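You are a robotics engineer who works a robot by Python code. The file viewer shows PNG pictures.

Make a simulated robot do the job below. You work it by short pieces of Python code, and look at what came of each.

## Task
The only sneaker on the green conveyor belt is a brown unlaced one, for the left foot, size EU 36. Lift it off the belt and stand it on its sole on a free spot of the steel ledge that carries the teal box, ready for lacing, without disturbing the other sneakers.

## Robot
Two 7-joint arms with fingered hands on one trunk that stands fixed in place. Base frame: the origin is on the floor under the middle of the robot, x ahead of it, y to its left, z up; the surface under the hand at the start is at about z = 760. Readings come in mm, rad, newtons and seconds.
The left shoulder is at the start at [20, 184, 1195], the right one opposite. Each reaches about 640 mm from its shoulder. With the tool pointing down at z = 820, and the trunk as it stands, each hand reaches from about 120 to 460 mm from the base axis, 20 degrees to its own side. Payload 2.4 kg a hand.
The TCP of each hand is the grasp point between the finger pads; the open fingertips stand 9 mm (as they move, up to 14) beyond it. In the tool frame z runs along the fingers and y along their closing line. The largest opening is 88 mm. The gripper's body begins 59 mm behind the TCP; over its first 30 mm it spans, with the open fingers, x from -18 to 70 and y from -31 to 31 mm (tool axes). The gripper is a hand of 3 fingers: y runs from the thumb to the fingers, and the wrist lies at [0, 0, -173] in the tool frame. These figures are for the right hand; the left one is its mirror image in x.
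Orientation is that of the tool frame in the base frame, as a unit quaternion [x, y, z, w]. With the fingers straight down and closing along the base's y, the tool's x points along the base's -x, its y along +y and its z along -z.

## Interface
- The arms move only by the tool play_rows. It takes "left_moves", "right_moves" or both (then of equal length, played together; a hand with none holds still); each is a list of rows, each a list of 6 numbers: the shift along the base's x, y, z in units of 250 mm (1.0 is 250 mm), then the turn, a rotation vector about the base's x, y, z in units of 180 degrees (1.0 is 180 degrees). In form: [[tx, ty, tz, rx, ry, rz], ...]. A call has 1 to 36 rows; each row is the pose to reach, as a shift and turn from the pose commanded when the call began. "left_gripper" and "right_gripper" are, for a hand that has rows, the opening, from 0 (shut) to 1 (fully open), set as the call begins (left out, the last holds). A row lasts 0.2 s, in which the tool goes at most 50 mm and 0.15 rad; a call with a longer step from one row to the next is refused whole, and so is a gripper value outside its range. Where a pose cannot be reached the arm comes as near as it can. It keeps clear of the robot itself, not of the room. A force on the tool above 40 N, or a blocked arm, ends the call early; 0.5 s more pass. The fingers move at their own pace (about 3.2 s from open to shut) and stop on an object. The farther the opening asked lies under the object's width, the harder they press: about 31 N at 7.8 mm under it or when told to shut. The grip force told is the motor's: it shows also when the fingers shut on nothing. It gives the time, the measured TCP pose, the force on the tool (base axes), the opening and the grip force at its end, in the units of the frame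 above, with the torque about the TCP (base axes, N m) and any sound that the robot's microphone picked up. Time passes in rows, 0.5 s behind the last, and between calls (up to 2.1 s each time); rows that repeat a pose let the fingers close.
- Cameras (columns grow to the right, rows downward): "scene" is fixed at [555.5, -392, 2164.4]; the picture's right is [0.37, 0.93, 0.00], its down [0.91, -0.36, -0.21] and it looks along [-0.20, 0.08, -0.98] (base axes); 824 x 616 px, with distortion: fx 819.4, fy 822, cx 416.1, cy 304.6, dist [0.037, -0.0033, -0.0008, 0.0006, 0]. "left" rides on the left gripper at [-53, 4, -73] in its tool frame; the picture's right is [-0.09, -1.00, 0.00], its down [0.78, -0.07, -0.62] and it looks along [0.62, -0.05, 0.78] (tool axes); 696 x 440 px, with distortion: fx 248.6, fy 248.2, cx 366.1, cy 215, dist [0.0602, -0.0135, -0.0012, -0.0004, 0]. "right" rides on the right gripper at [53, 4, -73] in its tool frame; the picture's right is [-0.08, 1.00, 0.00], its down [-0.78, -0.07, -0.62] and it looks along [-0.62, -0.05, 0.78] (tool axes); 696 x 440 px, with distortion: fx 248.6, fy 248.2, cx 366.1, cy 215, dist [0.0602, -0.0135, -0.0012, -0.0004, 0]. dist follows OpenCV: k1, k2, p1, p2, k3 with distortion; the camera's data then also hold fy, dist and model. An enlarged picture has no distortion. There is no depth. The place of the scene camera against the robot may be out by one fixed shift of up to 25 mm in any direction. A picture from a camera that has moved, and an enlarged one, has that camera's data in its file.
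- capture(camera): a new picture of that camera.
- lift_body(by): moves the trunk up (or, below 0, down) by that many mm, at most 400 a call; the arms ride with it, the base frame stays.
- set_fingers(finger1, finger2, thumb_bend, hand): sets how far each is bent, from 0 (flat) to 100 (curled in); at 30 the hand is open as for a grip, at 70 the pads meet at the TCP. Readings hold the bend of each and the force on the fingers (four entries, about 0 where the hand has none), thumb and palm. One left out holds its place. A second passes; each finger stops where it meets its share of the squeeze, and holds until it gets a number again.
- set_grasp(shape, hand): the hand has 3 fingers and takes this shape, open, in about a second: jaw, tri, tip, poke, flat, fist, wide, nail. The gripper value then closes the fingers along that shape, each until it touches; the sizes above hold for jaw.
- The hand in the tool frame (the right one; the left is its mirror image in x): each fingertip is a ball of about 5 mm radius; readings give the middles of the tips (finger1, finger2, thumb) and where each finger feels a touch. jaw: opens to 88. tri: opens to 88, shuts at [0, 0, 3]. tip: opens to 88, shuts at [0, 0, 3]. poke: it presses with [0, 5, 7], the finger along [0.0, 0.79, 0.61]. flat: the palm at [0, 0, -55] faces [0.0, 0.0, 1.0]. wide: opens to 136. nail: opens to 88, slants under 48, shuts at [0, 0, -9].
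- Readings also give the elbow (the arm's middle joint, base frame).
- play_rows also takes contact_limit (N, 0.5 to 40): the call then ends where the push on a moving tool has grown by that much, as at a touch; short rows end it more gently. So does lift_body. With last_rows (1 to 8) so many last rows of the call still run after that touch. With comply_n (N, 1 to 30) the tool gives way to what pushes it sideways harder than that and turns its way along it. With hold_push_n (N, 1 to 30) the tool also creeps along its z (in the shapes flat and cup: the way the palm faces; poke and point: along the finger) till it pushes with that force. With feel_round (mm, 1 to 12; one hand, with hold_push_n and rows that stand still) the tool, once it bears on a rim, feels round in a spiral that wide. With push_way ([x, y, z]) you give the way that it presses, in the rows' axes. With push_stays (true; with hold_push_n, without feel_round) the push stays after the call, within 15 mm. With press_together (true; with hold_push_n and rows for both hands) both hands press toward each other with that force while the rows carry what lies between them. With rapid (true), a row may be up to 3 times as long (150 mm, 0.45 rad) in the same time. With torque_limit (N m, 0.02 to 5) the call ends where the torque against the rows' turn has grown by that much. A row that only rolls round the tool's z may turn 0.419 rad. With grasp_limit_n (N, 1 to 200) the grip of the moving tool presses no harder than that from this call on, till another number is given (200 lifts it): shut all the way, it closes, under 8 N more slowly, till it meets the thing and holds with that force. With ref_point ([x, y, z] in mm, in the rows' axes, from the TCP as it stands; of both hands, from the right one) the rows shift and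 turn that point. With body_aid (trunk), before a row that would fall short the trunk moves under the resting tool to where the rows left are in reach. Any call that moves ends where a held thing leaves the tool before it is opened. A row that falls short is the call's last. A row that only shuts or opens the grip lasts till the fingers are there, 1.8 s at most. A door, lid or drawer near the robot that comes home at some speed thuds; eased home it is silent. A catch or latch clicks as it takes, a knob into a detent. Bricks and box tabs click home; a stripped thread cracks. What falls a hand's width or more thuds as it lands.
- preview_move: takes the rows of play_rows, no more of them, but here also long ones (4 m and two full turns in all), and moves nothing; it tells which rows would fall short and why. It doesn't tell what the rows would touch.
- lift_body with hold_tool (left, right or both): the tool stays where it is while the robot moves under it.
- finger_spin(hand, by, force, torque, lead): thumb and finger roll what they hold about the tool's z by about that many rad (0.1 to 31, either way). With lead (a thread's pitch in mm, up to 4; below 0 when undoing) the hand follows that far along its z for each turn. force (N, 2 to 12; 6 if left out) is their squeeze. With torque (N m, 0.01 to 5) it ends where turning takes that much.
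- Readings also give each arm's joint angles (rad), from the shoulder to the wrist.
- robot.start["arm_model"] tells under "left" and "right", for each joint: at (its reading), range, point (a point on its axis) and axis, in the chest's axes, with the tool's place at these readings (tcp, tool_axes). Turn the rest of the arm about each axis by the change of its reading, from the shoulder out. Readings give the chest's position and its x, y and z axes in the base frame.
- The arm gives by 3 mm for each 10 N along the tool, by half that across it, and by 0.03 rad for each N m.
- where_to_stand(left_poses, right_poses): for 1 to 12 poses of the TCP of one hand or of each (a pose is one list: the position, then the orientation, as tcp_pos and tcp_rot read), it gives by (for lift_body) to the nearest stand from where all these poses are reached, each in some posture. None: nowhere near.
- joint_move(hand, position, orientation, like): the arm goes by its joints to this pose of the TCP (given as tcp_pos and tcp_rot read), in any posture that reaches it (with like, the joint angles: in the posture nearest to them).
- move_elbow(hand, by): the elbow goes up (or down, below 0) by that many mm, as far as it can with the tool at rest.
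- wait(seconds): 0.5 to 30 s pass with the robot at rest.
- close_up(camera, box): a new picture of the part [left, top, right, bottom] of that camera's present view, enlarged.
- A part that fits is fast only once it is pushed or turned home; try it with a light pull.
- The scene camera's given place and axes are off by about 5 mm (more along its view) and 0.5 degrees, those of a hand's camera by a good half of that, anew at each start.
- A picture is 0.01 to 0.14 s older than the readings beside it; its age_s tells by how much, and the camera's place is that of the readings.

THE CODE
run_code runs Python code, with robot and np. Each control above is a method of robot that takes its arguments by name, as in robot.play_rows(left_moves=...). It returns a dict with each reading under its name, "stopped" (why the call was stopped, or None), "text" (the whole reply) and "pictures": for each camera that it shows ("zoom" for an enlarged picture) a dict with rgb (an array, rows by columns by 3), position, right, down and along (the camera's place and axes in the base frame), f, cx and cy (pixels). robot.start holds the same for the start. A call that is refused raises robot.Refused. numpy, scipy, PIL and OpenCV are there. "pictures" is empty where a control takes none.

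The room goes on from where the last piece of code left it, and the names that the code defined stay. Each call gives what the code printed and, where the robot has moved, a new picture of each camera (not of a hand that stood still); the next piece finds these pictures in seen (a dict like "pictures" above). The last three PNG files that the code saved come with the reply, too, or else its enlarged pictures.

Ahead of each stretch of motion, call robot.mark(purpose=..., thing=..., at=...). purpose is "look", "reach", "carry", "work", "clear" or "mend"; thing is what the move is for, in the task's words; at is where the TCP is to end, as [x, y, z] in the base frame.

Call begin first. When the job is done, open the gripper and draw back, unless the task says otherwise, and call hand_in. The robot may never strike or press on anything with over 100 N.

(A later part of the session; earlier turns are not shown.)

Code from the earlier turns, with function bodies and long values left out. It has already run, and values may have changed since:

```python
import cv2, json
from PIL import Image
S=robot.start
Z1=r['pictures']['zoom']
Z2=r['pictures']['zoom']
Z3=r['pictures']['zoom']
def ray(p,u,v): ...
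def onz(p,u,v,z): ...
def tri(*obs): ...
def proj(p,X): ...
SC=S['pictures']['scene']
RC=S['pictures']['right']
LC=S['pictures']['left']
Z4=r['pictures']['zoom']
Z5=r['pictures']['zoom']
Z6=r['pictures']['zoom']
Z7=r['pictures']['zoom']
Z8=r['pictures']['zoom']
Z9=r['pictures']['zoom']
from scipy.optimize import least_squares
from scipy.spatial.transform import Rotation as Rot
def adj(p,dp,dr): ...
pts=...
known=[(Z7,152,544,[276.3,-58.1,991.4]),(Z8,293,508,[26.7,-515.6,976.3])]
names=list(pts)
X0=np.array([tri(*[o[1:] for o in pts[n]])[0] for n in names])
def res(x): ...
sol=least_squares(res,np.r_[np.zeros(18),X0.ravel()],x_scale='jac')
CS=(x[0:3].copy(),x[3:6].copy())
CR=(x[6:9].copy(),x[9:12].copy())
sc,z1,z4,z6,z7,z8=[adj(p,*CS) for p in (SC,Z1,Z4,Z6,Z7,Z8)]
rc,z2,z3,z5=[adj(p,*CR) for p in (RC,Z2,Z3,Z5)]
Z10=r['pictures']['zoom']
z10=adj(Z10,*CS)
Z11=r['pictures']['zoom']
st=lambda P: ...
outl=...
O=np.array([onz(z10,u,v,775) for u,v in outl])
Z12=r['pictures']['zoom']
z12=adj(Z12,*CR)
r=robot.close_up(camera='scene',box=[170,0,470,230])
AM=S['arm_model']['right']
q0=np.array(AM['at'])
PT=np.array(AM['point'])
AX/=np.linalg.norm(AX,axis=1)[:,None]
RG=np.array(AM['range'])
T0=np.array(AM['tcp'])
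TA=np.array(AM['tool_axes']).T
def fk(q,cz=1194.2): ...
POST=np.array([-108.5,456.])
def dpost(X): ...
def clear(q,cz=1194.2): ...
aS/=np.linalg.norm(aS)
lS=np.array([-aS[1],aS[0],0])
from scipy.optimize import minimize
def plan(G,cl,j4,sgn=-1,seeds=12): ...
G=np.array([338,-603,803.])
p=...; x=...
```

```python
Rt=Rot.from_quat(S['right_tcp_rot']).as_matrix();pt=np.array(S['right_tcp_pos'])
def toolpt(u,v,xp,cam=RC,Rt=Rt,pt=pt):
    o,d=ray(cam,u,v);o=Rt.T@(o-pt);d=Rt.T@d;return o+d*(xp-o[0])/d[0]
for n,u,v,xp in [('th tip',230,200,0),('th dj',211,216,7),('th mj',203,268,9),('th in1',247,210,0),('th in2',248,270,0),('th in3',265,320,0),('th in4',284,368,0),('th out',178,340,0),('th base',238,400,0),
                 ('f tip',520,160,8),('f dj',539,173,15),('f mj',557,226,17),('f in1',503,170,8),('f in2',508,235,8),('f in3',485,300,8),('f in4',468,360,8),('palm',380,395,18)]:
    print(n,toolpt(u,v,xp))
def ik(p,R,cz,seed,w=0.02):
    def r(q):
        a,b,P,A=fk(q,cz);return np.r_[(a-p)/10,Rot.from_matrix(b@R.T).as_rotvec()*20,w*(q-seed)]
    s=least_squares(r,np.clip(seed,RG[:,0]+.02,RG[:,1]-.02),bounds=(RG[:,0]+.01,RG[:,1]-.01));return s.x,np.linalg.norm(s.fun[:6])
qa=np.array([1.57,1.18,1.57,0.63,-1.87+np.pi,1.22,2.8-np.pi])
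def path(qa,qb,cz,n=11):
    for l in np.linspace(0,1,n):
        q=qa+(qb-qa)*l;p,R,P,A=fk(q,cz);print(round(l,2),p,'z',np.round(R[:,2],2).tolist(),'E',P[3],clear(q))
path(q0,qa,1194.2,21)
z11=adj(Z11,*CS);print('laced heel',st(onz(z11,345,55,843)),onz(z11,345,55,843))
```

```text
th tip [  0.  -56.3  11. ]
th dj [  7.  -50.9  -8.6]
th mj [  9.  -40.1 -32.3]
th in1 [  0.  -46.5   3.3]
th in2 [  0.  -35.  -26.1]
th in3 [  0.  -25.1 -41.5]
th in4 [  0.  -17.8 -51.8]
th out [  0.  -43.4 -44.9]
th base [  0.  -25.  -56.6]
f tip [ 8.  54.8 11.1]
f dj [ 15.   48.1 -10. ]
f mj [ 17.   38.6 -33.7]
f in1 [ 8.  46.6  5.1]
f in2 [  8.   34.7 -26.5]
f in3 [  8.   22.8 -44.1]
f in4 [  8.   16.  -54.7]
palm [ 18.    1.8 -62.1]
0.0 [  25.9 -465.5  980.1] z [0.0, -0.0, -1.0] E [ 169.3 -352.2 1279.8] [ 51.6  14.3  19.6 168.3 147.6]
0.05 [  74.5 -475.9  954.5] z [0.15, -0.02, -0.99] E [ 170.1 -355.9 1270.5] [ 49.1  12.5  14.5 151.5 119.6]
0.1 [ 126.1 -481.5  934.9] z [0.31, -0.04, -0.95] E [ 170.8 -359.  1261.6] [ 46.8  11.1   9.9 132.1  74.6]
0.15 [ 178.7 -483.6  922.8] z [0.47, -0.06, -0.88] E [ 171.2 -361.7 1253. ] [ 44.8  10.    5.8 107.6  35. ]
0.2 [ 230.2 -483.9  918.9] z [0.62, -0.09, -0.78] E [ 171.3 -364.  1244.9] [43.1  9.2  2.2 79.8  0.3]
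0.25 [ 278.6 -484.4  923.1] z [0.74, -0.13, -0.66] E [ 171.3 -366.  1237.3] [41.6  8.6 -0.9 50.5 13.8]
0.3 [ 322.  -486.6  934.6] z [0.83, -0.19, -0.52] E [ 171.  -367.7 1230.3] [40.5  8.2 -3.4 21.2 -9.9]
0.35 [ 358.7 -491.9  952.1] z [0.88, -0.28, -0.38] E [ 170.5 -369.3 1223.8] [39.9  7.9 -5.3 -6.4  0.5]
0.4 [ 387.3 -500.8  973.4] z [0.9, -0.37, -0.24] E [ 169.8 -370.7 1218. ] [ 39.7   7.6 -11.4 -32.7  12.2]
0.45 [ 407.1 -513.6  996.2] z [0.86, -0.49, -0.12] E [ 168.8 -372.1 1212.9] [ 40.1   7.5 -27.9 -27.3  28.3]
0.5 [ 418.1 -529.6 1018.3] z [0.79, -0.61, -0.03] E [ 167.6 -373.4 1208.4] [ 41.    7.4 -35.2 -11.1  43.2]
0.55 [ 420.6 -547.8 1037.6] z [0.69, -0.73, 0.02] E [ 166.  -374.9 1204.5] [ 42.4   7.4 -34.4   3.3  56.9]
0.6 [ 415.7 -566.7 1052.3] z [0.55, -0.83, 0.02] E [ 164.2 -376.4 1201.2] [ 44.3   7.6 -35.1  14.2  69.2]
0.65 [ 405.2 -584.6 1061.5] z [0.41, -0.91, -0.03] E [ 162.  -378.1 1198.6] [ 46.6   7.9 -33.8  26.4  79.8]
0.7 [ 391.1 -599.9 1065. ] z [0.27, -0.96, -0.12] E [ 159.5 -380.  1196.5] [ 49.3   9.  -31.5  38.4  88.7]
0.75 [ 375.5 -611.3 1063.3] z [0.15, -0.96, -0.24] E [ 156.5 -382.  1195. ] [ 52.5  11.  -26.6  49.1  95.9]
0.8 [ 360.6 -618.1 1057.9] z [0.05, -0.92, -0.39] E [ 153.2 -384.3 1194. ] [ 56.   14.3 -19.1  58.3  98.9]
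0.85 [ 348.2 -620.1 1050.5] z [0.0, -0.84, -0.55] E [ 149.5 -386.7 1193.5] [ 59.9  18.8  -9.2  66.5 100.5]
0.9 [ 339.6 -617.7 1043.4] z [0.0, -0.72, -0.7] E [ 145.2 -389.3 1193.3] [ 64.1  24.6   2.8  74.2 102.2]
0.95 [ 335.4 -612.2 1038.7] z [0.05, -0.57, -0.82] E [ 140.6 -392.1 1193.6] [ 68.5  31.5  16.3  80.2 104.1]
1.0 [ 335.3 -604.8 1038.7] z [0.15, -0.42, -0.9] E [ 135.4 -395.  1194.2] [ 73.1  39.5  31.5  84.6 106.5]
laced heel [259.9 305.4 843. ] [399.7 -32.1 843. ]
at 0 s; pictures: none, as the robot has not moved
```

```python
def seg(a,b,n=13): return [a+(b-a)*l for l in np.linspace(0,1,n)]
def cost(qv):
    Q=seg(q0,qv)+seg(qv,qa,9)[1:]
    F=[fk(q) for q in Q];P=np.array([f[0] for f in F])
    L=np.linalg.norm(np.diff(P,axis=0),axis=1).sum()
    A=sum(np.linalg.norm(Rot.from_matrix(F[i+1][1]@F[i][1].T).as_rotvec()) for i in range(len(F)-1))
    C=np.array([clear(q).min() for q in Q]);need=np.minimum(14+np.arange(len(Q))*7,45.);need[-3:]=[40,35,30]
    lim=np.maximum(0,np.maximum(RG[:,0]+.2-qv,qv-RG[:,1]+.2))
    return L+60*A+(np.maximum(0,need-C)**2).sum()*2+(np.maximum(0,960-P[:,2])**2).sum()+1e4*(lim**2).sum()
best=None
for p_,sd in [((90,-560,1000),[2.4,1.1,-.6,1.4,-.3,1.2,-.7]),((140,-600,1020),[2.,1.6,.9,1.2,1.,1.2,-.5])]:
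    R_=Rot.from_rotvec([0,0,.6]).as_matrix()@Rt
    qs,_=ik(np.array(p_),R_,1194.2,np.array(sd))
    s=minimize(cost,qs,method='BFGS',options={'maxiter':40})
    print(s.fun,np.round(s.x,2).tolist())
    if best is None or s.fun<best.fun:best=s
qv=best.x
path(q0,qv,1194.2,11);print();path(qv,qa,1194.2,9)
```

```text
1015.9528234017935 [2.79, 1.51, -1.78, 1.67, -0.95, 1.81, -0.74]
1021.4011754669959 [2.79, 1.51, -1.66, 1.61, -0.86, 1.81, -0.7]
0.0 [  25.9 -465.5  980.1] z [0.0, -0.0, -1.0] E [ 169.3 -352.2 1279.8] [ 51.6  14.3  19.6 168.3 147.6]
0.1 [  34.  -476.   977.7] z [0.16, -0.03, -0.99] E [ 150.5 -366.1 1282. ] [ 53.1  16.8  37.8 189.8 156.1]
0.2 [  40.4 -487.3  976.6] z [0.3, -0.07, -0.95] E [ 131.4 -378.7 1281.3] [ 58.1  26.8  58.9 209.7 151.5]
0.3 [  44.7 -499.   976.2] z [0.43, -0.12, -0.89] E [ 112.2 -389.9 1277.9] [ 67.2  42.   80.7 226.2 150.3]
0.4 [  46.8 -510.5  976. ] z [0.54, -0.19, -0.82] E [  93.5 -399.6 1271.7] [ 79.2  59.3 102.  240.8 152.2]
0.5 [  46.7 -521.   975.7] z [0.63, -0.25, -0.73] E [  75.7 -407.8 1262.8] [ 92.5  76.7 122.  253.8 156.8]
0.6 [  44.8 -530.2  974.8] z [0.7, -0.33, -0.64] E [  59.  -414.3 1251.5] [106.   93.3 140.3 264.6 162.9]
0.7 [  41.5 -537.5  972.9] z [0.74, -0.4, -0.54] E [  44.  -419.3 1238. ] [119.  108.3 156.4 273.3 169.7]
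0.8 [  37.3 -542.4  969.8] z [0.77, -0.47, -0.43] E [  30.9 -422.6 1222.5] [130.8 121.3 170.  279.4 176.2]
0.9 [  32.8 -544.9  965.6] z [0.78, -0.53, -0.33] E [  20.  -424.2 1205.3] [140.9 131.8 180.9 283.  181.5]
1.0 [  28.8 -544.6  960.2] z [0.78, -0.59, -0.22] E [  11.5 -424.2 1186.8] [149.  139.7 188.9 283.9 185.1]

0.0 [  28.8 -544.6  960.2] z [0.78, -0.59, -0.22] E [  11.5 -424.2 1186.8] [149.  139.7 188.9 283.9 185.1]
0.12 [  81.3 -606.7  998.9] z [0.68, -0.73, 0.08] E [  24.7 -424.4 1191.5] [142.9 123.3 169.7 219.3 185.1]
0.25 [ 121.9 -652.1 1048.6] z [0.46, -0.82, 0.33] E [  40.7 -423.6 1196. ] [134.7 105.9 148.3 158.1 167. ]
0.38 [ 148.2 -680.1 1091.1] z [0.16, -0.88, 0.44] E [  58.5 -421.3 1199.7] [125.   88.6 126.2 112.1 155.9]
0.5 [ 166.7 -693.6 1111.8] z [-0.14, -0.92, 0.35] E [  77.  -417.5 1202.3] [114.2  72.8  90.6  80.2 135.4]
0.62 [ 188.6 -693.5 1106. ] z [-0.34, -0.94, 0.07] E [  95.  -412.3 1203.4] [102.9  59.4  61.9  70.  122.8]
0.75 [ 224.  -678.3 1080.9] z [-0.36, -0.88, -0.32] E [ 111.3 -406.4 1202.5] [ 91.8  49.3  43.5  67.8 115.8]
0.88 [ 275.4 -646.9 1052.6] z [-0.18, -0.7, -0.69] E [ 125.  -400.3 1199.6] [ 81.7  42.7  33.9  76.4 107.1]
1.0 [ 335.3 -604.8 1038.7] z [0.15, -0.42, -0.9] E [ 135.4 -395.  1194.2] [ 73.1  39.5  31.5  84.6 106.5]
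at 0 s; pictures: none, as the robot has not moved
```

```python
from scipy.spatial.transform import Slerp
def swivel(q):
    p,R,P,A=fk(q);n=P[5]-P[1];n/=np.linalg.norm(n);u=np.array([0,0,1.])-n*n[2];u/=np.linalg.norm(u);o=np.cross(n,u);e=P[3]-P[1]
    return np.arctan2(e@o,e@u)
def iks(p,R,cz,seed,sw):
    def r(q):
        a,b,P,A=fk(q,cz);return np.r_[(a-p)/10,Rot.from_matrix(b@R.T).as_rotvec()*20,2*(swivel(q)-sw)]
    s=least_squares(r,np.clip(seed,RG[:,0]+.06,RG[:,1]-.06),bounds=(RG[:,0]+.05,RG[:,1]-.05));return s.x,np.linalg.norm(s.fun[:6])
pa,Ra,_,_=fk(qa);p0,R0,_,_=fk(q0)
print(np.degrees([swivel(q0),swivel(qa)]))
sl=Slerp([0,1],Rot.from_matrix([R0,Ra]));q=q0.copy();QS=[]
for l in np.linspace(0,1,21):
    sw=np.radians(np.interp(l,[0,.35,.75,1],[-54,0,75,90]))
    p=p0+(pa-p0)*l+np.array([-10,-55,0])*np.sin(np.pi*l)
    q,e=iks(p,sl(l).as_matrix(),1194.2,q,sw);QS.append(q);print(round(l,2),p,np.round(q,2).tolist(),round(e,2),clear(q).min().round())
def cost2(x,show=False):
    V=[q0]+list(x.reshape(-1,7))+[qa];Q=[q0]
    for a,b in zip(V[:-1],V[1:]):Q+=seg(a,b,7)[1:]
    F=[fk(q) for q in Q];P=np.array([f[0] for f in F])
    L=np.linalg.norm(np.diff(P,axis=0),axis=1).sum()
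    A=sum(np.linalg.norm(Rot.from_matrix(F[i+1][1]@F[i][1].T).as_rotvec()) for i in range(len(F)-1))
    C=np.array([clear(q).min() for q in Q]);need=np.minimum(14+np.arange(len(Q))*7,45.);need[-3:]=[42,37,30]
    X=x.reshape(-1,7);lim=np.maximum(0,np.maximum(RG[:,0]+.2-X,X-RG[:,1]+.2))
    if show:print(L,A)
    return L+100*A+(np.maximum(0,need-C)**2).sum()*2+(np.maximum(0,965-P[:,2])**2).sum()+1e4*(lim**2).sum()+5*(np.diff(np.array(V),axis=0)**2).sum()
s=minimize(cost2,np.r_[QS[7],QS[14]],method='BFGS',options={'maxiter':40});cost2(s.x,True)
V=[q0]+list(s.x.reshape(-1,7))+[qa]
for a,b in zip(V[:-1],V[1:]):print(np.round(b,2).tolist(),np.degrees(swivel(b)));path(a,b,1194.2,7)
```

```text
[-53.1  90.1]
0.0 [  25.9 -465.5  980.1] [2.1, 0.67, -1.41, 2.05, -1.75, 0.95, -1.05] 0.0 14.0
0.05 [  39.8 -481.1  983. ] [2.22, 0.66, -1.39, 1.98, -1.87, 0.83, -0.99] 0.0 20.0
0.1 [  53.8 -496.4  986. ] [2.33, 0.67, -1.36, 1.91, -2.01, 0.73, -0.9] 0.0 26.0
0.15 [  67.8 -511.4  988.9] [2.44, 0.69, -1.32, 1.84, -2.2, 0.64, -0.78] 0.0 33.0
0.2 [  81.9 -525.7  991.8] [2.53, 0.71, -1.28, 1.76, -2.44, 0.57, -0.63] 0.0 42.0
0.25 [  96.2 -539.2  994.8] [2.63, 0.75, -1.23, 1.69, -2.71, 0.53, -0.44] 0.0 51.0
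0.3 [ 110.6 -551.8  997.7] [2.62, 0.77, -1.18, 1.61, -2.81, 0.54, -0.39] 0.02 50.0
0.35 [ 125.3 -563.3 1000.6] [2.57, 0.77, -1.14, 1.54, -2.81, 0.57, -0.42] 0.06 44.0
0.4 [ 140.2 -573.5 1003.6] [2.52, 0.78, -1.09, 1.47, -2.81, 0.59, -0.45] 0.11 38.0
0.45 [ 155.3 -582.5 1006.5] [2.47, 0.78, -1.05, 1.4, -2.81, 0.61, -0.48] 0.15 34.0
0.5 [ 170.6 -590.2 1009.4] [2.42, 0.78, -1.02, 1.33, -2.81, 0.63, -0.51] 0.2 30.0
0.55 [ 186.2 -596.4 1012.3] [2.37, 0.78, -0.98, 1.27, -2.81, 0.64, -0.55] 0.24 26.0
0.6 [ 202.  -601.4 1015.3] [2.33, 0.77, -0.94, 1.21, -2.81, 0.66, -0.58] 0.29 22.0
0.65 [ 218.1 -605.1 1018.2] [2.29, 0.77, -0.91, 1.15, -2.81, 0.67, -0.61] 0.34 14.0
0.7 [ 234.4 -607.5 1021.1] [2.25, 0.76, -0.87, 1.1, -2.81, 0.68, -0.65] 0.39 7.0
0.75 [ 250.9 -608.9 1024.1] [2.21, 0.75, -0.84, 1.04, -2.81, 0.69, -0.68] 0.44 0.0
0.8 [ 267.6 -609.3 1027. ] [2.17, 0.74, -0.81, 0.99, -2.81, 0.7, -0.71] 0.47 -8.0
0.85 [ 284.4 -608.9 1029.9] [2.13, 0.73, -0.78, 0.93, -2.81, 0.71, -0.74] 0.49 -15.0
0.9 [ 301.3 -607.9 1032.9] [2.08, 0.72, -0.75, 0.86, -2.81, 0.73, -0.78] 0.52 -23.0
0.95 [ 318.3 -606.5 1035.8] [2.04, 0.71, -0.72, 0.79, -2.81, 0.75, -0.81] 0.55 -30.0
1.0 [ 335.3 -604.8 1038.7] [1.99, 0.71, -0.69, 0.7, -2.81, 0.78, -0.84] 0.59 -32.0
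428.48983739034475 5.100646129367556
[2.79, 1.18, -0.76, 1.58, 0.41, 0.65, -0.04] 24.36303118942739
0.0 [  25.9 -465.5  980.1] z [0.0, -0.0, -1.0] E [ 169.3 -352.2 1279.8] [ 51.6  14.3  19.6 168.3 147.6]
0.17 [  82.9 -510.7  963.3] z [0.26, -0.21, -0.94] E [ 149.  -365.8 1284.9] [ 56.1  17.9  35.1 162.4 119.7]
0.33 [ 130.7 -552.9  964.8] z [0.43, -0.42, -0.8] E [ 128.8 -378.  1286.1] [ 65.4  26.8  52.4 141.1 110.3]
0.5 [ 163.2 -589.   975.2] z [0.48, -0.6, -0.64] E [ 109.6 -388.6 1283.6] [ 79.3  39.9  69.6 115.1 107.8]
0.67 [ 181.5 -615.4  984.2] z [0.42, -0.74, -0.52] E [  92.  -397.8 1277.8] [95.3 54.9 85.6 90.5 93.1]
0.83 [ 193.2 -628.9  985.3] z [0.31, -0.8, -0.51] E [  76.5 -405.6 1269. ] [111.4  70.2  92.6  72.3  99.2]
1.0 [ 208.7 -627.9  978.9] z [0.23, -0.78, -0.58] E [  63.7 -411.9 1257.7] [126.2  84.9  73.5  59.2  93. ]
[2.05, 1.36, 0.46, 0.95, 1.53, 0.75, -0.48] 54.32241456374131
0.0 [ 208.7 -627.9  978.9] z [0.23, -0.78, -0.58] E [  63.7 -411.9 1257.7] [126.2  84.9  73.5  59.2  93. ]
0.17 [ 228.7 -633.4  981. ] z [0.19, -0.79, -0.59] E [  72.5 -412.6 1247.6] [119.7  77.4  59.6  51.8  87.1]
0.33 [ 243.7 -636.   980.2] z [0.16, -0.77, -0.62] E [  79.1 -413.1 1237.4] [115.1  72.2  54.1  46.9  86.5]
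0.5 [ 254.4 -636.7  977.5] z [0.13, -0.73, -0.67] E [  83.5 -413.6 1227.3] [112.4  69.4  53.7  43.3  89.9]
0.67 [ 261.7 -636.   974.1] z [0.11, -0.67, -0.73] E [  85.7 -414.2 1217.8] [111.6  68.8  57.4  47.9  94.9]
0.83 [ 266.8 -635.1  971.5] z [0.12, -0.6, -0.79] E [  85.9 -414.8 1209.1] [112.5  70.4  64.9  58.4  98.3]
1.0 [ 270.4 -635.1  971.5] z [0.16, -0.51, -0.85] E [  84.3 -415.6 1201.5] [115.   73.9  76.   72.7 104.5]
[1.57, 1.18, 1.57, 0.63, 1.27, 1.22, -0.34] 90.0583609533476
0.0 [ 270.4 -635.1  971.5] z [0.16, -0.51, -0.85] E [  84.3 -415.6 1201.5] [115.   73.9  76.   72.7 104.5]
0.17 [ 290.  -635.1  993.5] z [0.17, -0.53, -0.83] E [  93.9 -412.7 1203. ] [107.6  66.8  65.8  72.3 105. ]
0.33 [ 306.1 -632.5 1011.9] z [0.17, -0.53, -0.83] E [ 103.3 -409.4 1203.4] [100.1  60.1  56.9  73.5 105.9]
0.5 [ 318.6 -627.8 1026.1] z [0.17, -0.52, -0.84] E [ 112.3 -405.9 1202.7] [ 92.8  53.9  48.5  75.8 106.8]
0.67 [ 327.6 -621.5 1035.4] z [0.17, -0.5, -0.85] E [ 120.7 -402.3 1201. ] [ 85.8  48.4  41.9  78.6 107.4]
0.83 [ 333.1 -613.8 1039.6] z [0.16, -0.47, -0.87] E [ 128.5 -398.6 1198.1] [ 79.2  43.6  36.   81.6 107.3]
1.0 [ 335.3 -604.8 1038.7] z [0.15, -0.42, -0.9] E [ 135.4 -395.  1194.2] [ 73.1  39.5  31.5  84.6 106.5]
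at 0 s; pictures: none, as the robot has not moved
```

```python
qb=np.array([1.57,1.18,1.57,0.63,-1.87,-1.22,2.8])
xy=lambda s,t,z:np.array([(s+t)/2**.5,(s-t)/2**.5,z])
Rz=lambda d:Rot.from_rotvec([0,0,np.radians(d)]).as_matrix()
for name,qq in(('A',qa),('B',qb)):
  for yaw in (0,19):
    for cz in (1040,1120):
      for sw in (60,90,120):
        q=qq.copy()
        for l in np.linspace(0,1,6)[1:]:
            q,e=iks(G+(xy(-211,395,806)-G)*l,Rz(yaw*l)@Ra,958+(cz-958)*l,q,np.radians(90+(sw-90)*l))
        print(name,yaw,cz,sw,np.round(q,2).tolist(),round(e,2),round(np.degrees(swivel(q))),fk(q,cz)[2][3],clear(q).min().round())
```

```text
A 0 1040 60 [1.05, 2.13, 1.43, 2.44, 0.75, 1.08, 0.81] 0.0 60 [ -72.3 -400.8 1088.4] 36.0
A 0 1040 90 [1.81, 2.3, 1.03, 2.44, 0.74, 1.42, 0.42] 0.0 90 [-114.3 -377.8  993.1] 36.0
A 0 1040 120 [2.25, 2.52, 0.92, 2.44, 0.63, 1.69, 0.1] 0.05 115 [-111.3 -340.8  913.7] 36.0
A 0 1120 60 [1.52, 1.97, 0.77, 2.23, 0.46, 1.05, 0.91] 0.0 60 [ -55.8 -411.7 1104.9] 36.0
A 0 1120 90 [2.05, 2.33, 0.59, 2.23, 0.45, 1.27, 0.43] 0.0 90 [-106.5 -367.6 1030. ] 36.0
A 0 1120 120 [2.23, 2.52, 0.61, 2.23, 0.41, 1.38, 0.21] 0.09 105 [-113.6 -336.   990.3] 35.0
A 19 1040 60 [1.14, 2.24, 1.33, 2.43, 0.73, 0.87, 0.4] 0.0 60 [ -98.8 -387.5 1088.4] 35.0
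A 19 1040 90 [1.78, 2.42, 1.08, 2.43, 0.8, 1.22, -0.02] 0.0 90 [-137.2 -359.8  993.2] 35.0
A 19 1040 120 [2.03, 2.52, 1.03, 2.43, 0.78, 1.4, -0.18] 0.16 104 [-135.5 -342.1  947.2] 34.0
A 19 1120 60 [1.53, 2.09, 0.77, 2.22, 0.41, 0.85, 0.52] 0.0 60 [ -83.8 -400.4 1105.3] 35.0
A 19 1120 90 [2.0, 2.44, 0.67, 2.22, 0.52, 1.07, -0.01] 0.0 90 [-128.  -350.8 1030.2] 35.0
A 19 1120 120 [2.09, 2.52, 0.68, 2.22, 0.52, 1.14, -0.12] 0.15 97 [-129.9 -337.3 1011.1] 34.0
B 0 1040 60 [2.47, 2.52, 0.96, 2.31, -2.47, -1.86, 2.95] 3.43 127 [ -80.5 -341.4  888.7] 38.0
B 0 1040 90 [2.49, 2.52, 0.95, 2.31, -2.48, -1.87, 2.95] 3.42 127 [ -77.7 -341.3  886.8] 37.0
B 0 1040 120 [2.51, 2.52, 0.95, 2.31, -2.49, -1.89, 2.95] 3.41 128 [ -75.1 -341.2  885. ] 36.0
B 0 1120 60 [2.32, 2.52, 0.75, 2.07, -2.49, -1.41, 2.95] 4.79 112 [-100.7 -338.5  980.9] 44.0
B 0 1120 90 [2.34, 2.52, 0.75, 2.07, -2.5, -1.42, 2.95] 4.79 113 [ -98.5 -338.4  979. ] 43.0
B 0 1120 120 [2.35, 2.52, 0.74, 2.07, -2.5, -1.44, 2.95] 4.78 113 [ -96.4 -338.4  977.1] 42.0
B 19 1040 60 [1.98, 2.52, 1.05, 2.42, -2.33, -1.34, 2.95] 0.4 101 [-140.4 -342.4  956.3] 37.0
B 19 1040 90 [2.01, 2.52, 1.04, 2.42, -2.34, -1.38, 2.95] 0.22 103 [-137.6 -342.3  951. ] 35.0
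B 19 1040 120 [2.04, 2.52, 1.03, 2.42, -2.35, -1.41, 2.95] 0.23 105 [-134.8 -342.2  945.9] 33.0
B 19 1120 60 [2.08, 2.52, 0.71, 2.2, -2.55, -1.11, 2.95] 0.84 97 [-130.7 -337.8 1013.1] 36.0
B 19 1120 90 [2.1, 2.52, 0.71, 2.19, -2.56, -1.13, 2.95] 0.81 98 [-129.1 -337.7 1010.8] 35.0
B 19 1120 120 [2.11, 2.52, 0.7, 2.19, -2.56, -1.15, 2.95] 0.82 99 [-127.5 -337.7 1008.5] 33.0
at 0 s; pictures: none, as the robot has not moved
```

```python
def cost3(x,qend,n=9,show=False):
    V=[q0]+list(x.reshape(-1,7))+[qend];Q=[q0]
    for a,b in zip(V[:-1],V[1:]):Q+=seg(a,b,n)[1:]
    F=[fk(q) for q in Q];P=np.array([f[0] for f in F])
    L=np.linalg.norm(np.diff(P,axis=0),axis=1).sum()
    A=sum(np.linalg.norm(Rot.from_matrix(F[i+1][1]@F[i][1].T).as_rotvec()) for i in range(len(F)-1))
    C=np.array([clear(q).min() for q in Q]);need=np.minimum(14+np.arange(len(Q))*5,45.);need[-3:]=[42,37,30]
    X=x.reshape(-1,7);lim=np.maximum(0,np.maximum(RG[:,0]+.25-X,X-RG[:,1]+.25))
    if show:print('len',L,'turn',A)
    return L+100*A+(np.maximum(0,need-C)**2).sum()*2+(np.maximum(0,940-P[:,2])**2).sum()+1e4*(lim**2).sum()+5*(np.diff(np.array(V),axis=0)**2).sum()+1e4*(np.maximum(0,X[:,1]-1.3)**2).sum()
s1=minimize(cost3,np.array([0.7,1.2,0.7,1.4,-.2,1.7,-.8]),args=(qa,),method='BFGS',options={'maxiter':50});cost3(s1.x,qa,show=True)
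V1=[q0,s1.x,qa]
for a,b in zip(V1[:-1],V1[1:]):print(np.round(b,2).tolist(),np.degrees(swivel(b)));path(a,b,1194.2,11)
s2=minimize(cost3,np.array([1.0,1.1,0.0,1.6,-.8,1.6,-.9, .9,1.2,1.3,1.0,.6,1.6,-.6]),args=(qa,7),method='BFGS',options={'maxiter':40});cost3(s2.x,qa,7,show=True)
V2=[q0]+list(s2.x.reshape(-1,7))+[qa]
for a,b in zip(V2[:-1],V2[1:]):print(np.round(b,2).tolist(),np.degrees(swivel(b)));path(a,b,1194.2,7)
```

```text
len 634.0280956651563 turn 5.457753994492148
[2.62, 1.34, -1.27, 1.17, -0.82, 1.11, -0.45] -14.113058971424046
0.0 [  25.9 -465.5  980.1] z [0.0, -0.0, -1.0] E [ 169.3 -352.2 1279.8] [ 51.6  14.3  19.6 168.3 147.6]
0.1 [  44.1 -491.6  973.7] z [0.12, -0.07, -0.99] E [ 155.3 -363.4 1280.3] [ 52.5  15.3  30.6 178.1 151.5]
0.2 [  62.1 -517.5  970.1] z [0.24, -0.14, -0.96] E [ 141.1 -373.8 1279.2] [ 55.   19.9  44.  187.  144.5]
0.3 [  79.2 -542.8  969.3] z [0.35, -0.21, -0.91] E [ 126.8 -383.3 1276.5] [ 60.5  28.4  58.5 193.1 143.8]
0.4 [  95.  -567.6  971.3] z [0.46, -0.28, -0.84] E [ 112.7 -391.9 1272.2] [ 68.4  39.2  73.3 198.5 148.6]
0.5 [ 108.7 -591.7  975.9] z [0.54, -0.36, -0.76] E [  98.9 -399.5 1266.3] [ 78.   51.1  87.9 203.5 155.2]
0.6 [ 119.9 -614.9  982.8] z [0.62, -0.43, -0.66] E [  85.7 -406.2 1258.9] [ 88.4  63.2 101.9 208.  165.9]
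0.7 [ 128.1 -636.9  991.5] z [0.67, -0.51, -0.55] E [  73.1 -411.9 1250.1] [ 99.2  75.1 115.2 211.9 180.4]
0.8 [ 132.9 -657.6 1001.5] z [0.7, -0.58, -0.43] E [  61.5 -416.5 1239.9] [109.9  86.3 127.5 215.4 197.2]
0.9 [ 134.  -676.8 1012.1] z [0.7, -0.65, -0.3] E [  50.9 -420.1 1228.5] [120.2  96.6 138.7 218.2 207.9]
1.0 [ 131.3 -694.  1022.8] z [0.68, -0.71, -0.17] E [  41.4 -422.6 1216. ] [129.7 105.9 148.6 220.5 213.7]
[1.57, 1.18, 1.57, 0.63, 1.27, 1.22, -0.34] 90.0583609533476
0.0 [ 131.3 -694.  1022.8] z [0.68, -0.71, -0.17] E [  41.4 -422.6 1216. ] [129.7 105.9 148.6 220.5 213.7]
0.1 [ 173.6 -709.3 1067.1] z [0.63, -0.77, 0.07] E [  53.1 -421.3 1215.3] [123.5  93.3 134.5 184.5 193.7]
0.2 [ 201.  -718.5 1106.7] z [0.5, -0.83, 0.25] E [  65.  -419.4 1214.4] [117.1  81.5 120.6 149.2 184.9]
0.3 [ 216.1 -723.3 1135.5] z [0.32, -0.88, 0.34] E [  76.8 -416.9 1213.3] [110.5  70.7 107.1 120.8 170.1]
0.4 [ 223.4 -724.8 1149.7] z [0.12, -0.94, 0.33] E [  88.3 -413.9 1211.8] [104.   61.3  91.7 102.  157.2]
0.5 [ 228.1 -722.5 1147.9] z [-0.05, -0.98, 0.21] E [  99.1 -410.6 1210. ] [ 97.6  53.5  75.9  92.5 146.8]
0.6 [ 235.5 -714.8 1132. ] z [-0.18, -0.98, 0.01] E [ 109.  -407.  1207.9] [ 91.6  47.4  58.5  84.6 137.9]
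0.7 [ 249.3 -699.6 1106.3] z [-0.22, -0.94, -0.25] E [ 117.8 -403.5 1205.3] [ 86.   43.   45.7  79.  130.3]
0.8 [ 271.3 -675.6 1077.3] z [-0.17, -0.83, -0.53] E [ 125.2 -400.1 1202.2] [ 80.9  40.2  37.2  79.1 123.7]
0.9 [ 300.9 -643.1 1052.5] z [-0.04, -0.65, -0.76] E [ 131.1 -397.3 1198.5] [ 76.6  39.1  32.4  81.7 112.7]
1.0 [ 335.3 -604.8 1038.7] z [0.15, -0.42, -0.9] E [ 135.4 -395.  1194.2] [ 73.1  39.5  31.5  84.6 106.5]
len 524.8276383193429 turn 5.392819654003893
[2.68, 1.34, -1.72, 1.57, -1.22, 1.68, -0.63] -38.42564503162168
0.0 [  25.9 -465.5  980.1] z [0.0, -0.0, -1.0] E [ 169.3 -352.2 1279.8] [ 51.6  14.3  19.6 168.3 147.6]
0.17 [  39.4 -485.2  979.6] z [0.21, -0.04, -0.98] E [ 143.8 -370.4 1282.7] [ 54.5  19.6  44.3 196.4 153. ]
0.33 [  49.3 -504.9  981.5] z [0.4, -0.09, -0.91] E [ 117.8 -386.2 1280.4] [ 64.4  37.2  73.  221.5 149.4]
0.5 [  55.2 -523.1  984.3] z [0.56, -0.16, -0.81] E [  92.5 -399.5 1273. ] [ 80.1  60.2 101.5 242.8 152. ]
0.67 [  57.7 -538.6  986.9] z [0.69, -0.22, -0.68] E [  68.8 -410.  1260.7] [ 98.1  83.5 127.7 261.2 158.7]
0.83 [  57.9 -550.6  988.4] z [0.79, -0.29, -0.54] E [  47.7 -417.7 1244. ] [115.8 104.6 150.5 275.8 166.6]
1.0 [  56.9 -558.1  988.3] z [0.86, -0.34, -0.38] E [  30.  -422.5 1223.5] [131.6 122.1 169.  285.6 173.6]
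[1.74, 1.35, -0.16, 1.06, -0.21, 1.22, -0.12] -0.0017251797245202054
0.0 [  56.9 -558.1  988.3] z [0.86, -0.34, -0.38] E [  30.  -422.5 1223.5] [131.6 122.1 169.  285.6 173.6]
0.17 [  90.4 -592.7  993.4] z [0.85, -0.44, -0.27] E [  39.6 -422.6 1217.2] [125.1 110.8 156.2 256.9 173.3]
0.33 [ 120.9 -622.9 1002.2] z [0.83, -0.54, -0.15] E [  48.5 -422.3 1210. ] [119.4 100.5 144.4 228.3 176.7]
0.5 [ 145.6 -648.9 1012.9] z [0.77, -0.64, -0.03] E [  56.3 -421.6 1202.2] [114.6  91.6 133.8 201.  174.1]
0.67 [ 162.8 -671.3 1023. ] z [0.68, -0.73, 0.07] E [  63.1 -420.6 1194. ] [110.8  84.  124.7 176.8 166.5]
0.83 [ 171.5 -690.5 1030.5] z [0.55, -0.82, 0.15] E [  68.6 -419.4 1185.5] [108.2  77.9 117.4 156.8 166.5]
1.0 [ 172.1 -706.8 1033.5] z [0.4, -0.9, 0.18] E [  72.8 -418.  1177. ] [106.7  73.5 111.9 140.1 172.4]
[1.57, 1.18, 1.57, 0.63, 1.27, 1.22, -0.34] 90.0583609533476
0.0 [ 172.1 -706.8 1033.5] z [0.4, -0.9, 0.18] E [  72.8 -418.  1177. ] [106.7  73.5 111.9 140.1 172.4]
0.17 [ 190.7 -713.5 1060. ] z [0.15, -0.96, 0.24] E [  85.9 -414.6 1177.3] [100.8  61.2  96.6 100.9 154.2]
0.33 [ 201.4 -712.4 1068.6] z [-0.1, -0.99, 0.13] E [  98.5 -410.8 1178.9] [ 95.   51.6  77.8  83.3 138.2]
0.5 [ 215.8 -701.8 1060.8] z [-0.26, -0.96, -0.12] E [ 110.  -406.7 1181.7] [ 89.3  44.8  56.1  72.8 127.7]
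0.67 [ 242.4 -679.9 1044.8] z [-0.27, -0.86, -0.44] E [ 120.1 -402.5 1185.5] [ 83.8  40.7  42.1  72.6 120.7]
0.83 [ 283.7 -646.5 1033.2] z [-0.12, -0.67, -0.73] E [ 128.6 -398.5 1189.8] [ 78.4  39.1  34.4  79.1 110.7]
1.0 [ 335.3 -604.8 1038.7] z [0.15, -0.42, -0.9] E [ 135.4 -395.  1194.2] [ 73.1  39.5  31.5  84.6 106.5]
at 0 s; pictures: none, as the robot has not moved
```

```python
qc=np.array([1.57,1.18,1.57,0.63,-1.87,-1.22,2.8-np.pi])
path(q0,qc,1194.2,11)
s1=minimize(cost3,np.array([2.6,1.2,-0.6,1.5,-1.8,0.2,-.8]),args=(qc,),method='BFGS',options={'maxiter':50});cost3(s1.x,qc,show=True)
V1=[q0,s1.x,qc]
for a,b in zip(V1[:-1],V1[1:]):print(np.round(b,2).tolist(),np.degrees(swivel(b)));path(a,b,1194.2,11)
pc,Rc,_,_=fk(qc)
for yaw in (0,19):
    for cz in (1040,1120):
      for sw in (30,60,90):
        q=qc.copy()
        for l in np.linspace(0,1,9)[1:]:
            q,e=iks(G+(xy(-211,395,812)-G)*l,Rz(yaw*l)@Rc,958+(cz-958)*l,q,np.radians(90+(sw-90)*l))
        print(yaw,cz,sw,np.round(q,2).tolist(),round(e,2),round(np.degrees(swivel(q))),fk(q,cz)[2][3],clear(q).min().round())
```

```text
0.0 [  25.9 -465.5  980.1] z [0.0, -0.0, -1.0] E [ 169.3 -352.2 1279.8] [ 51.6  14.3  19.6 168.3 147.6]
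0.1 [  69.6 -471.8  926. ] z [-0.01, 0.01, -1.0] E [ 170.8 -359.  1261.6] [ 46.8  11.1   9.9 128.7 109.3]
0.2 [ 129.9 -470.8  881.3] z [0.04, -0.02, -1.0] E [ 171.3 -364.  1244.9] [43.1  9.2  2.2 82.  61.5]
0.3 [ 201.8 -465.4  854. ] z [0.14, -0.07, -0.99] E [ 171.  -367.7 1230.3] [40.5  8.2 -3.4 31.3  9.9]
0.4 [ 276.8 -461.6  849.6] z [0.26, -0.15, -0.95] E [ 169.8 -370.7 1218. ] [ 39.7   7.6 -11.4 -16.8 -15.2]
0.5 [ 344.2 -466.3  868.4] z [0.37, -0.24, -0.9] E [ 167.6 -373.4 1208.4] [ 41.    7.4 -35.2 -25.7   2. ]
0.6 [ 393.3 -483.8  905. ] z [0.43, -0.35, -0.83] E [ 164.2 -376.4 1201.2] [ 44.3   7.6 -35.1   6.9  37.7]
0.7 [ 416.4 -513.7  949.5] z [0.42, -0.46, -0.79] E [ 159.5 -380.  1196.5] [ 49.3   9.  -31.5  37.2  70.5]
0.8 [ 411.  -549.9  991.2] z [0.35, -0.52, -0.78] E [ 153.2 -384.3 1194. ] [ 56.   14.3 -19.1  57.5  92.9]
0.9 [ 381.  -583.2 1021.9] z [0.24, -0.52, -0.82] E [ 145.2 -389.3 1193.3] [ 64.1  24.6   2.7  73.5 105.9]
1.0 [ 335.4 -604.7 1038.7] z [0.15, -0.42, -0.9] E [ 135.4 -395.  1194.2] [ 73.1  39.5  31.4  84.6 108.4]
len 448.90489209999794 turn 2.1974520991581765
[2.72, 1.33, -0.49, 0.91, -0.85, -0.68, -1.05] 36.89504080111751
0.0 [  25.9 -465.5  980.1] z [0.0, -0.0, -1.0] E [ 169.3 -352.2 1279.8] [ 51.6  14.3  19.6 168.3 147.6]
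0.1 [  45.8 -502.3  961.5] z [0.04, -0.12, -0.99] E [ 156.  -362.8 1280.4] [ 53.2  15.5  27.7 163.7 144.1]
0.2 [  70.4 -536.5  948.3] z [0.08, -0.23, -0.97] E [ 142.7 -372.6 1279.5] [ 56.5  18.8  37.7 156.  141.6]
0.3 [  96.9 -567.4  941.3] z [0.12, -0.34, -0.93] E [ 129.7 -381.4 1277.1] [ 62.9  24.9  48.7 143.5 140.8]
0.4 [ 122.5 -594.4  940.2] z [0.14, -0.43, -0.89] E [ 117.2 -389.4 1273.3] [ 71.6  33.1  60.1 131.2 139.5]
0.5 [ 144.9 -616.8  943.6] z [0.15, -0.5, -0.85] E [ 105.3 -396.5 1268.2] [ 81.7  42.4  71.7 121.  142. ]
0.6 [ 163.2 -634.   949.7] z [0.14, -0.54, -0.83] E [  94.1 -402.7 1261.8] [ 92.6  52.5  83.4 112.3 141.7]
0.7 [ 177.3 -645.7  957. ] z [0.13, -0.54, -0.83] E [  83.9 -408.  1254.3] [103.6  62.8  95.  107.2 142.9]
0.8 [ 188.4 -651.5  964.1] z [0.12, -0.51, -0.85] E [  74.7 -412.5 1245.8] [114.3  73.1 105.5 108.7 144.1]
0.9 [ 197.8 -651.6  970.9] z [0.14, -0.44, -0.89] E [  66.5 -416.2 1236.5] [124.2  83.1 114.9 116.  138.4]
1.0 [ 207.  -646.7  978.1] z [0.19, -0.34, -0.92] E [  59.5 -419.1 1226.4] [133.2  92.7 124.4 127.9 133.5]
[1.57, 1.18, 1.57, 0.63, -1.87, -1.22, -0.34] 90.05363821563388
0.0 [ 207.  -646.7  978.1] z [0.19, -0.34, -0.92] E [  59.5 -419.1 1226.4] [133.2  92.7 124.4 127.9 133.5]
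0.1 [ 231.5 -644.1  993.7] z [0.2, -0.36, -0.91] E [  68.9 -417.1 1227.8] [126.3  85.  112.2 115.5 123.6]
0.2 [ 254.2 -640.3 1007.9] z [0.21, -0.37, -0.9] E [  78.4 -414.8 1228.2] [119.3  77.5 100.1 104.6 115.4]
0.3 [ 274.8 -635.4 1020.3] z [0.22, -0.39, -0.9] E [  87.8 -412.4 1227.6] [112.2  70.3  87.6  95.6 109.2]
0.4 [ 293.1 -629.9 1030.7] z [0.22, -0.4, -0.89] E [  96.8 -409.7 1225.8] [105.1  63.5  74.6  88.8 105.2]
0.5 [ 308.7 -624.1 1038.9] z [0.22, -0.41, -0.88] E [ 105.4 -407.  1223.1] [ 98.3  57.4  63.   84.3 103.2]
0.6 [ 321.2 -618.6 1044.5] z [0.22, -0.42, -0.88] E [ 113.3 -404.3 1219.2] [ 91.8  52.   53.2  81.9 102.8]
0.7 [ 330.4 -613.7 1047.5] z [0.21, -0.43, -0.88] E [ 120.4 -401.6 1214.3] [ 85.9  47.4  45.2  81.2 103.7]
0.8 [ 335.9 -609.7 1047.6] z [0.2, -0.43, -0.88] E [ 126.6 -399.1 1208.5] [ 80.7  43.7  38.6  81.8 105.3]
0.9 [ 337.7 -606.7 1044.7] z [0.18, -0.42, -0.89] E [ 131.6 -396.9 1201.8] [ 76.4  41.   34.   83.  107. ]
1.0 [ 335.4 -604.7 1038.7] z [0.15, -0.42, -0.9] E [ 135.4 -395.  1194.2] [ 73.1  39.5  31.4  84.6 108.4]
0 1040 30 [2.92, 0.79, -1.01, 2.45, -2.8, -0.6, 1.75] 0.09 11 [  67.5 -369.8 1185.5] 35.0
0 1040 60 [1.03, 2.14, 1.47, 2.45, -2.36, -1.08, 0.8] 0.0 60 [ -73.7 -399.1 1093.1] 36.0
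0 1040 90 [1.79, 2.29, 1.07, 2.45, -2.38, -1.43, 0.42] 0.0 90 [-114.7 -378.4  996.5] 36.0
0 1120 30 [2.92, 1.24, -0.98, 2.25, -2.81, -0.83, 1.56] 0.19 24 [  46.9 -417.1 1172.8] 35.0
0 1120 60 [1.48, 1.97, 0.83, 2.25, -2.67, -1.06, 0.9] 0.0 60 [ -57.1 -411.6 1109.6] 36.0
0 1120 90 [2.03, 2.33, 0.62, 2.25, -2.68, -1.28, 0.43] 0.0 90 [-107.4 -368.4 1033.1] 36.0
19 1040 30 [0.35, 2.25, 1.75, 2.44, -2.73, -0.58, 1.03] 0.0 30 [ -20.1 -386.5 1163.7] 35.0
19 1040 60 [1.11, 2.25, 1.37, 2.44, -2.38, -0.87, 0.39] 0.0 60 [ -99.9 -385.7 1093.1] 35.0
19 1040 90 [1.77, 2.41, 1.11, 2.44, -2.31, -1.23, -0.02] 0.0 90 [-137.6 -360.4  996.7] 35.0
19 1120 30 [1.02, 1.95, 1.11, 2.24, -2.81, -0.75, 0.83] 0.21 44 [ -43.4 -414.7 1145.2] 34.0
19 1120 60 [1.5, 2.1, 0.82, 2.24, -2.71, -0.85, 0.51] 0.0 60 [ -85.  -400.1 1110. ] 35.0
19 1120 90 [1.98, 2.44, 0.7, 2.24, -2.61, -1.08, -0.01] 0.0 90 [-129.  -351.5 1033.3] 35.0
at 0 s; pictures: none, as the robot has not moved
```

```python
qv=s1.x.copy();pv,Rv,_,_=fk(qv)
pv=pv+[0,3,12];qv,e=iks(pv,Rv,1194.2,qv,np.radians(39));print(np.round(qv,2).tolist(),e)
print('min clear',[round(clear(q).min()) for q in seg(q0,qv,11)],'min z',min(fk(q)[0][2] for q in seg(q0,qv,21)))
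def show(r):
    global last;last=r
    q=np.array(r['right_joint angles']);cz=r['chest position'][2]
    print('stopped',r['stopped'],'t',r['time'],'tcp',r['right_tcp_pos'],r['right_tcp_rot'],'\n q',q.round(3).tolist(),'chest',r['chest position'],'fk',fk(q,cz)[0],'swivel',round(np.degrees(swivel(q))),'clear',clear(q),
      '\n F',r['right_wrist_force'],'M',r['right_moment'],'w',r['right_grip_width'],'gf',r['right_finger_force'],r['right_finger forces'],r['right_fingertips'],'left',r['left_tcp_pos'])
robot.mark(purpose='reach',thing='brown unlaced sneaker on the belt',at=[338,-603,812])
r=robot.joint_move(hand='right',position=pv.tolist(),orientation=Rot.from_matrix(Rv).as_quat().tolist(),like=qv.tolist());show(r);print(r['text'])
```

```text
[2.88, 1.31, -0.59, 0.97, -0.91, -0.7, -1.01] 7.122257246686638e-14
min clear [14, 16, 21, 28, 37, 48, 59, 70, 80, 90, 99] min z 947.4470479436031
stopped None t 2.2 tcp [207.7, -644.0, 989.3] [0.609, 0.768, -0.073, 0.184] 
 q [2.81, 1.281, -0.592, 0.965, -0.813, -0.674, -1.045] chest [0.2, -0.5, 1194.3] fk [ 207.3 -643.3  990. ] swivel 35 clear [134.1  93.4 123.5 125.2 130.5] 
 F [0.1, -0.3, -0.8] M [0.03, -0.04, -0.02] w 87.9 gf 0.1 [0.0, 0.0, 0.0, 0.1, 0.1, 0.0] [[8.0, 49.6, 4.2], [-7.7, 49.2, 3.7], [0.0, -50.0, 3.4]] left [275.9, -8.3, 993.8]
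time: 2.2
left_tcp_pos: [275.9, -8.3, 993.8]
left_tcp_rot: [-0.001, 1.0, 0.0, 0.0]
left_wrist_force: [-0.5, 0.4, 1.0]
left_moment: [0.03, 0.0, 0.0]
left_grip_width: 87.9
left_finger_force: 0.1
left_shape: jaw
left_bend: [30.0, 30.0, 30.0]
left_finger forces: [0.1, 0.0, 0.0, 0.0, 0.0, 0.0]
left_fingertips: [[-8.0, 49.3, 3.1], [8.6, 48.7, 2.9], [-0.7, -50.0, 2.8]]
left_joint angles: [1.963, 0.094, 1.045, 1.838, 1.871, 1.028, -0.017]
left_elbow: [247.2, 184.6, 1272.6]
right_tcp_pos: [207.7, -644.0, 989.3]
right_tcp_rot: [0.609, 0.768, -0.073, 0.184]
right_wrist_force: [0.1, -0.3, -0.8]
right_moment: [0.03, -0.04, -0.02]
right_grip_width: 87.9
right_finger_force: 0.1
right_shape: jaw
right_bend: [30.0, 30.0, 30.0]
right_finger forces: [0.0, 0.0, 0.0, 0.1, 0.1, 0.0]
right_fingertips: [[8.0, 49.6, 4.2], [-7.7, 49.2, 3.7], [0.0, -50.0, 3.4]]
right_joint angles: [2.81, 1.281, -0.592, 0.965, -0.813, -0.674, -1.045]
right_elbow: [57.2, -414.9, 1235.9]
trunk travel left (down, up): [-408.0, 422.0]
chest position: [0.2, -0.5, 1194.3]
chest axes: [[1.0, 0.0, -0.0002], [0.0, 1.0, 0.0002], [0.0002, -0.0002, 1.0]]
at 2 s; pictures: scene, right
```

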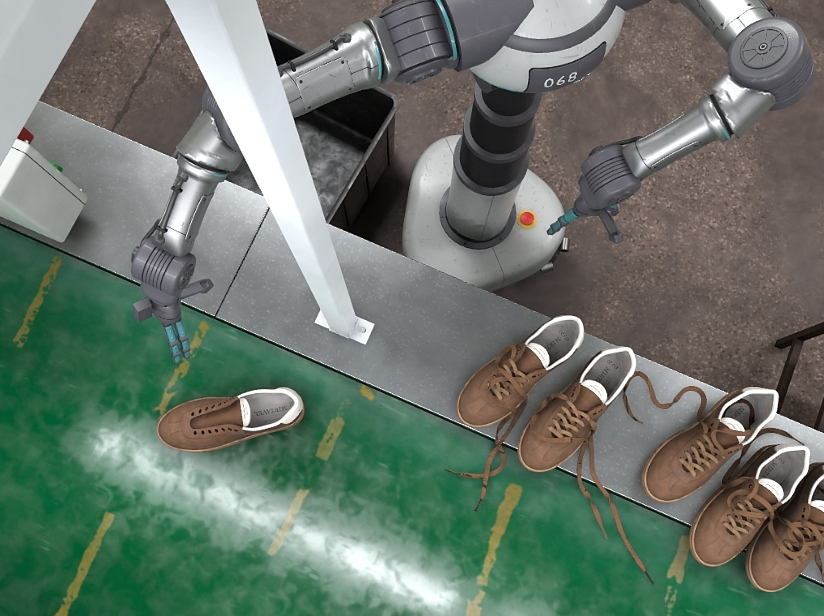

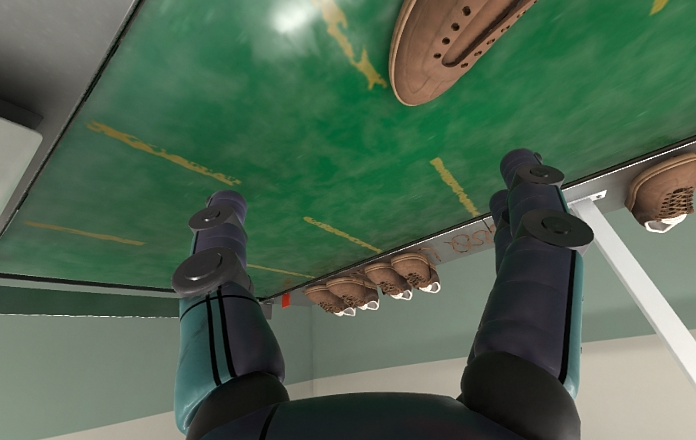

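```python
R1=last
r=robot.close_up(camera='scene',box=[100,220,280,370]);Z14=r['pictures']['zoom'];z14=adj(Z14,*CS)
r=robot.close_up(camera='right',box=[370,0,550,115]);Z15=r['pictures']['zoom']
def pose(r):return np.array(r['right_tcp_pos']),Rot.from_quat(r['right_tcp_rot']).as_matrix()
p,R=pose(R1)
im=Z14['rgb'].copy()
for v in [(8,49.5,3),(-8,49.5,3),(53,4,-73),(70,4,-80),(60,4,-67.5),(0,0,-173),(0,0,-90),(-42,0,-83)]:
    u=proj(z14,p+R@np.array(v))[0];cv2.circle(im,(int(u[0]),int(u[1])),4,(255,0,0),-1)
Image.fromarray(im).save('a.png');Image.fromarray(Z15['rgb']).save('b.png')
r=robot.close_up(camera='scene',box=[110,90,330,290]);Z16=r['pictures']['zoom'];Image.fromarray(Z16['rgb']).save('c.png');print(Z16['f'])
```

```text
2526.7
at 2 s; pictures: a.png, b.png, c.png
```

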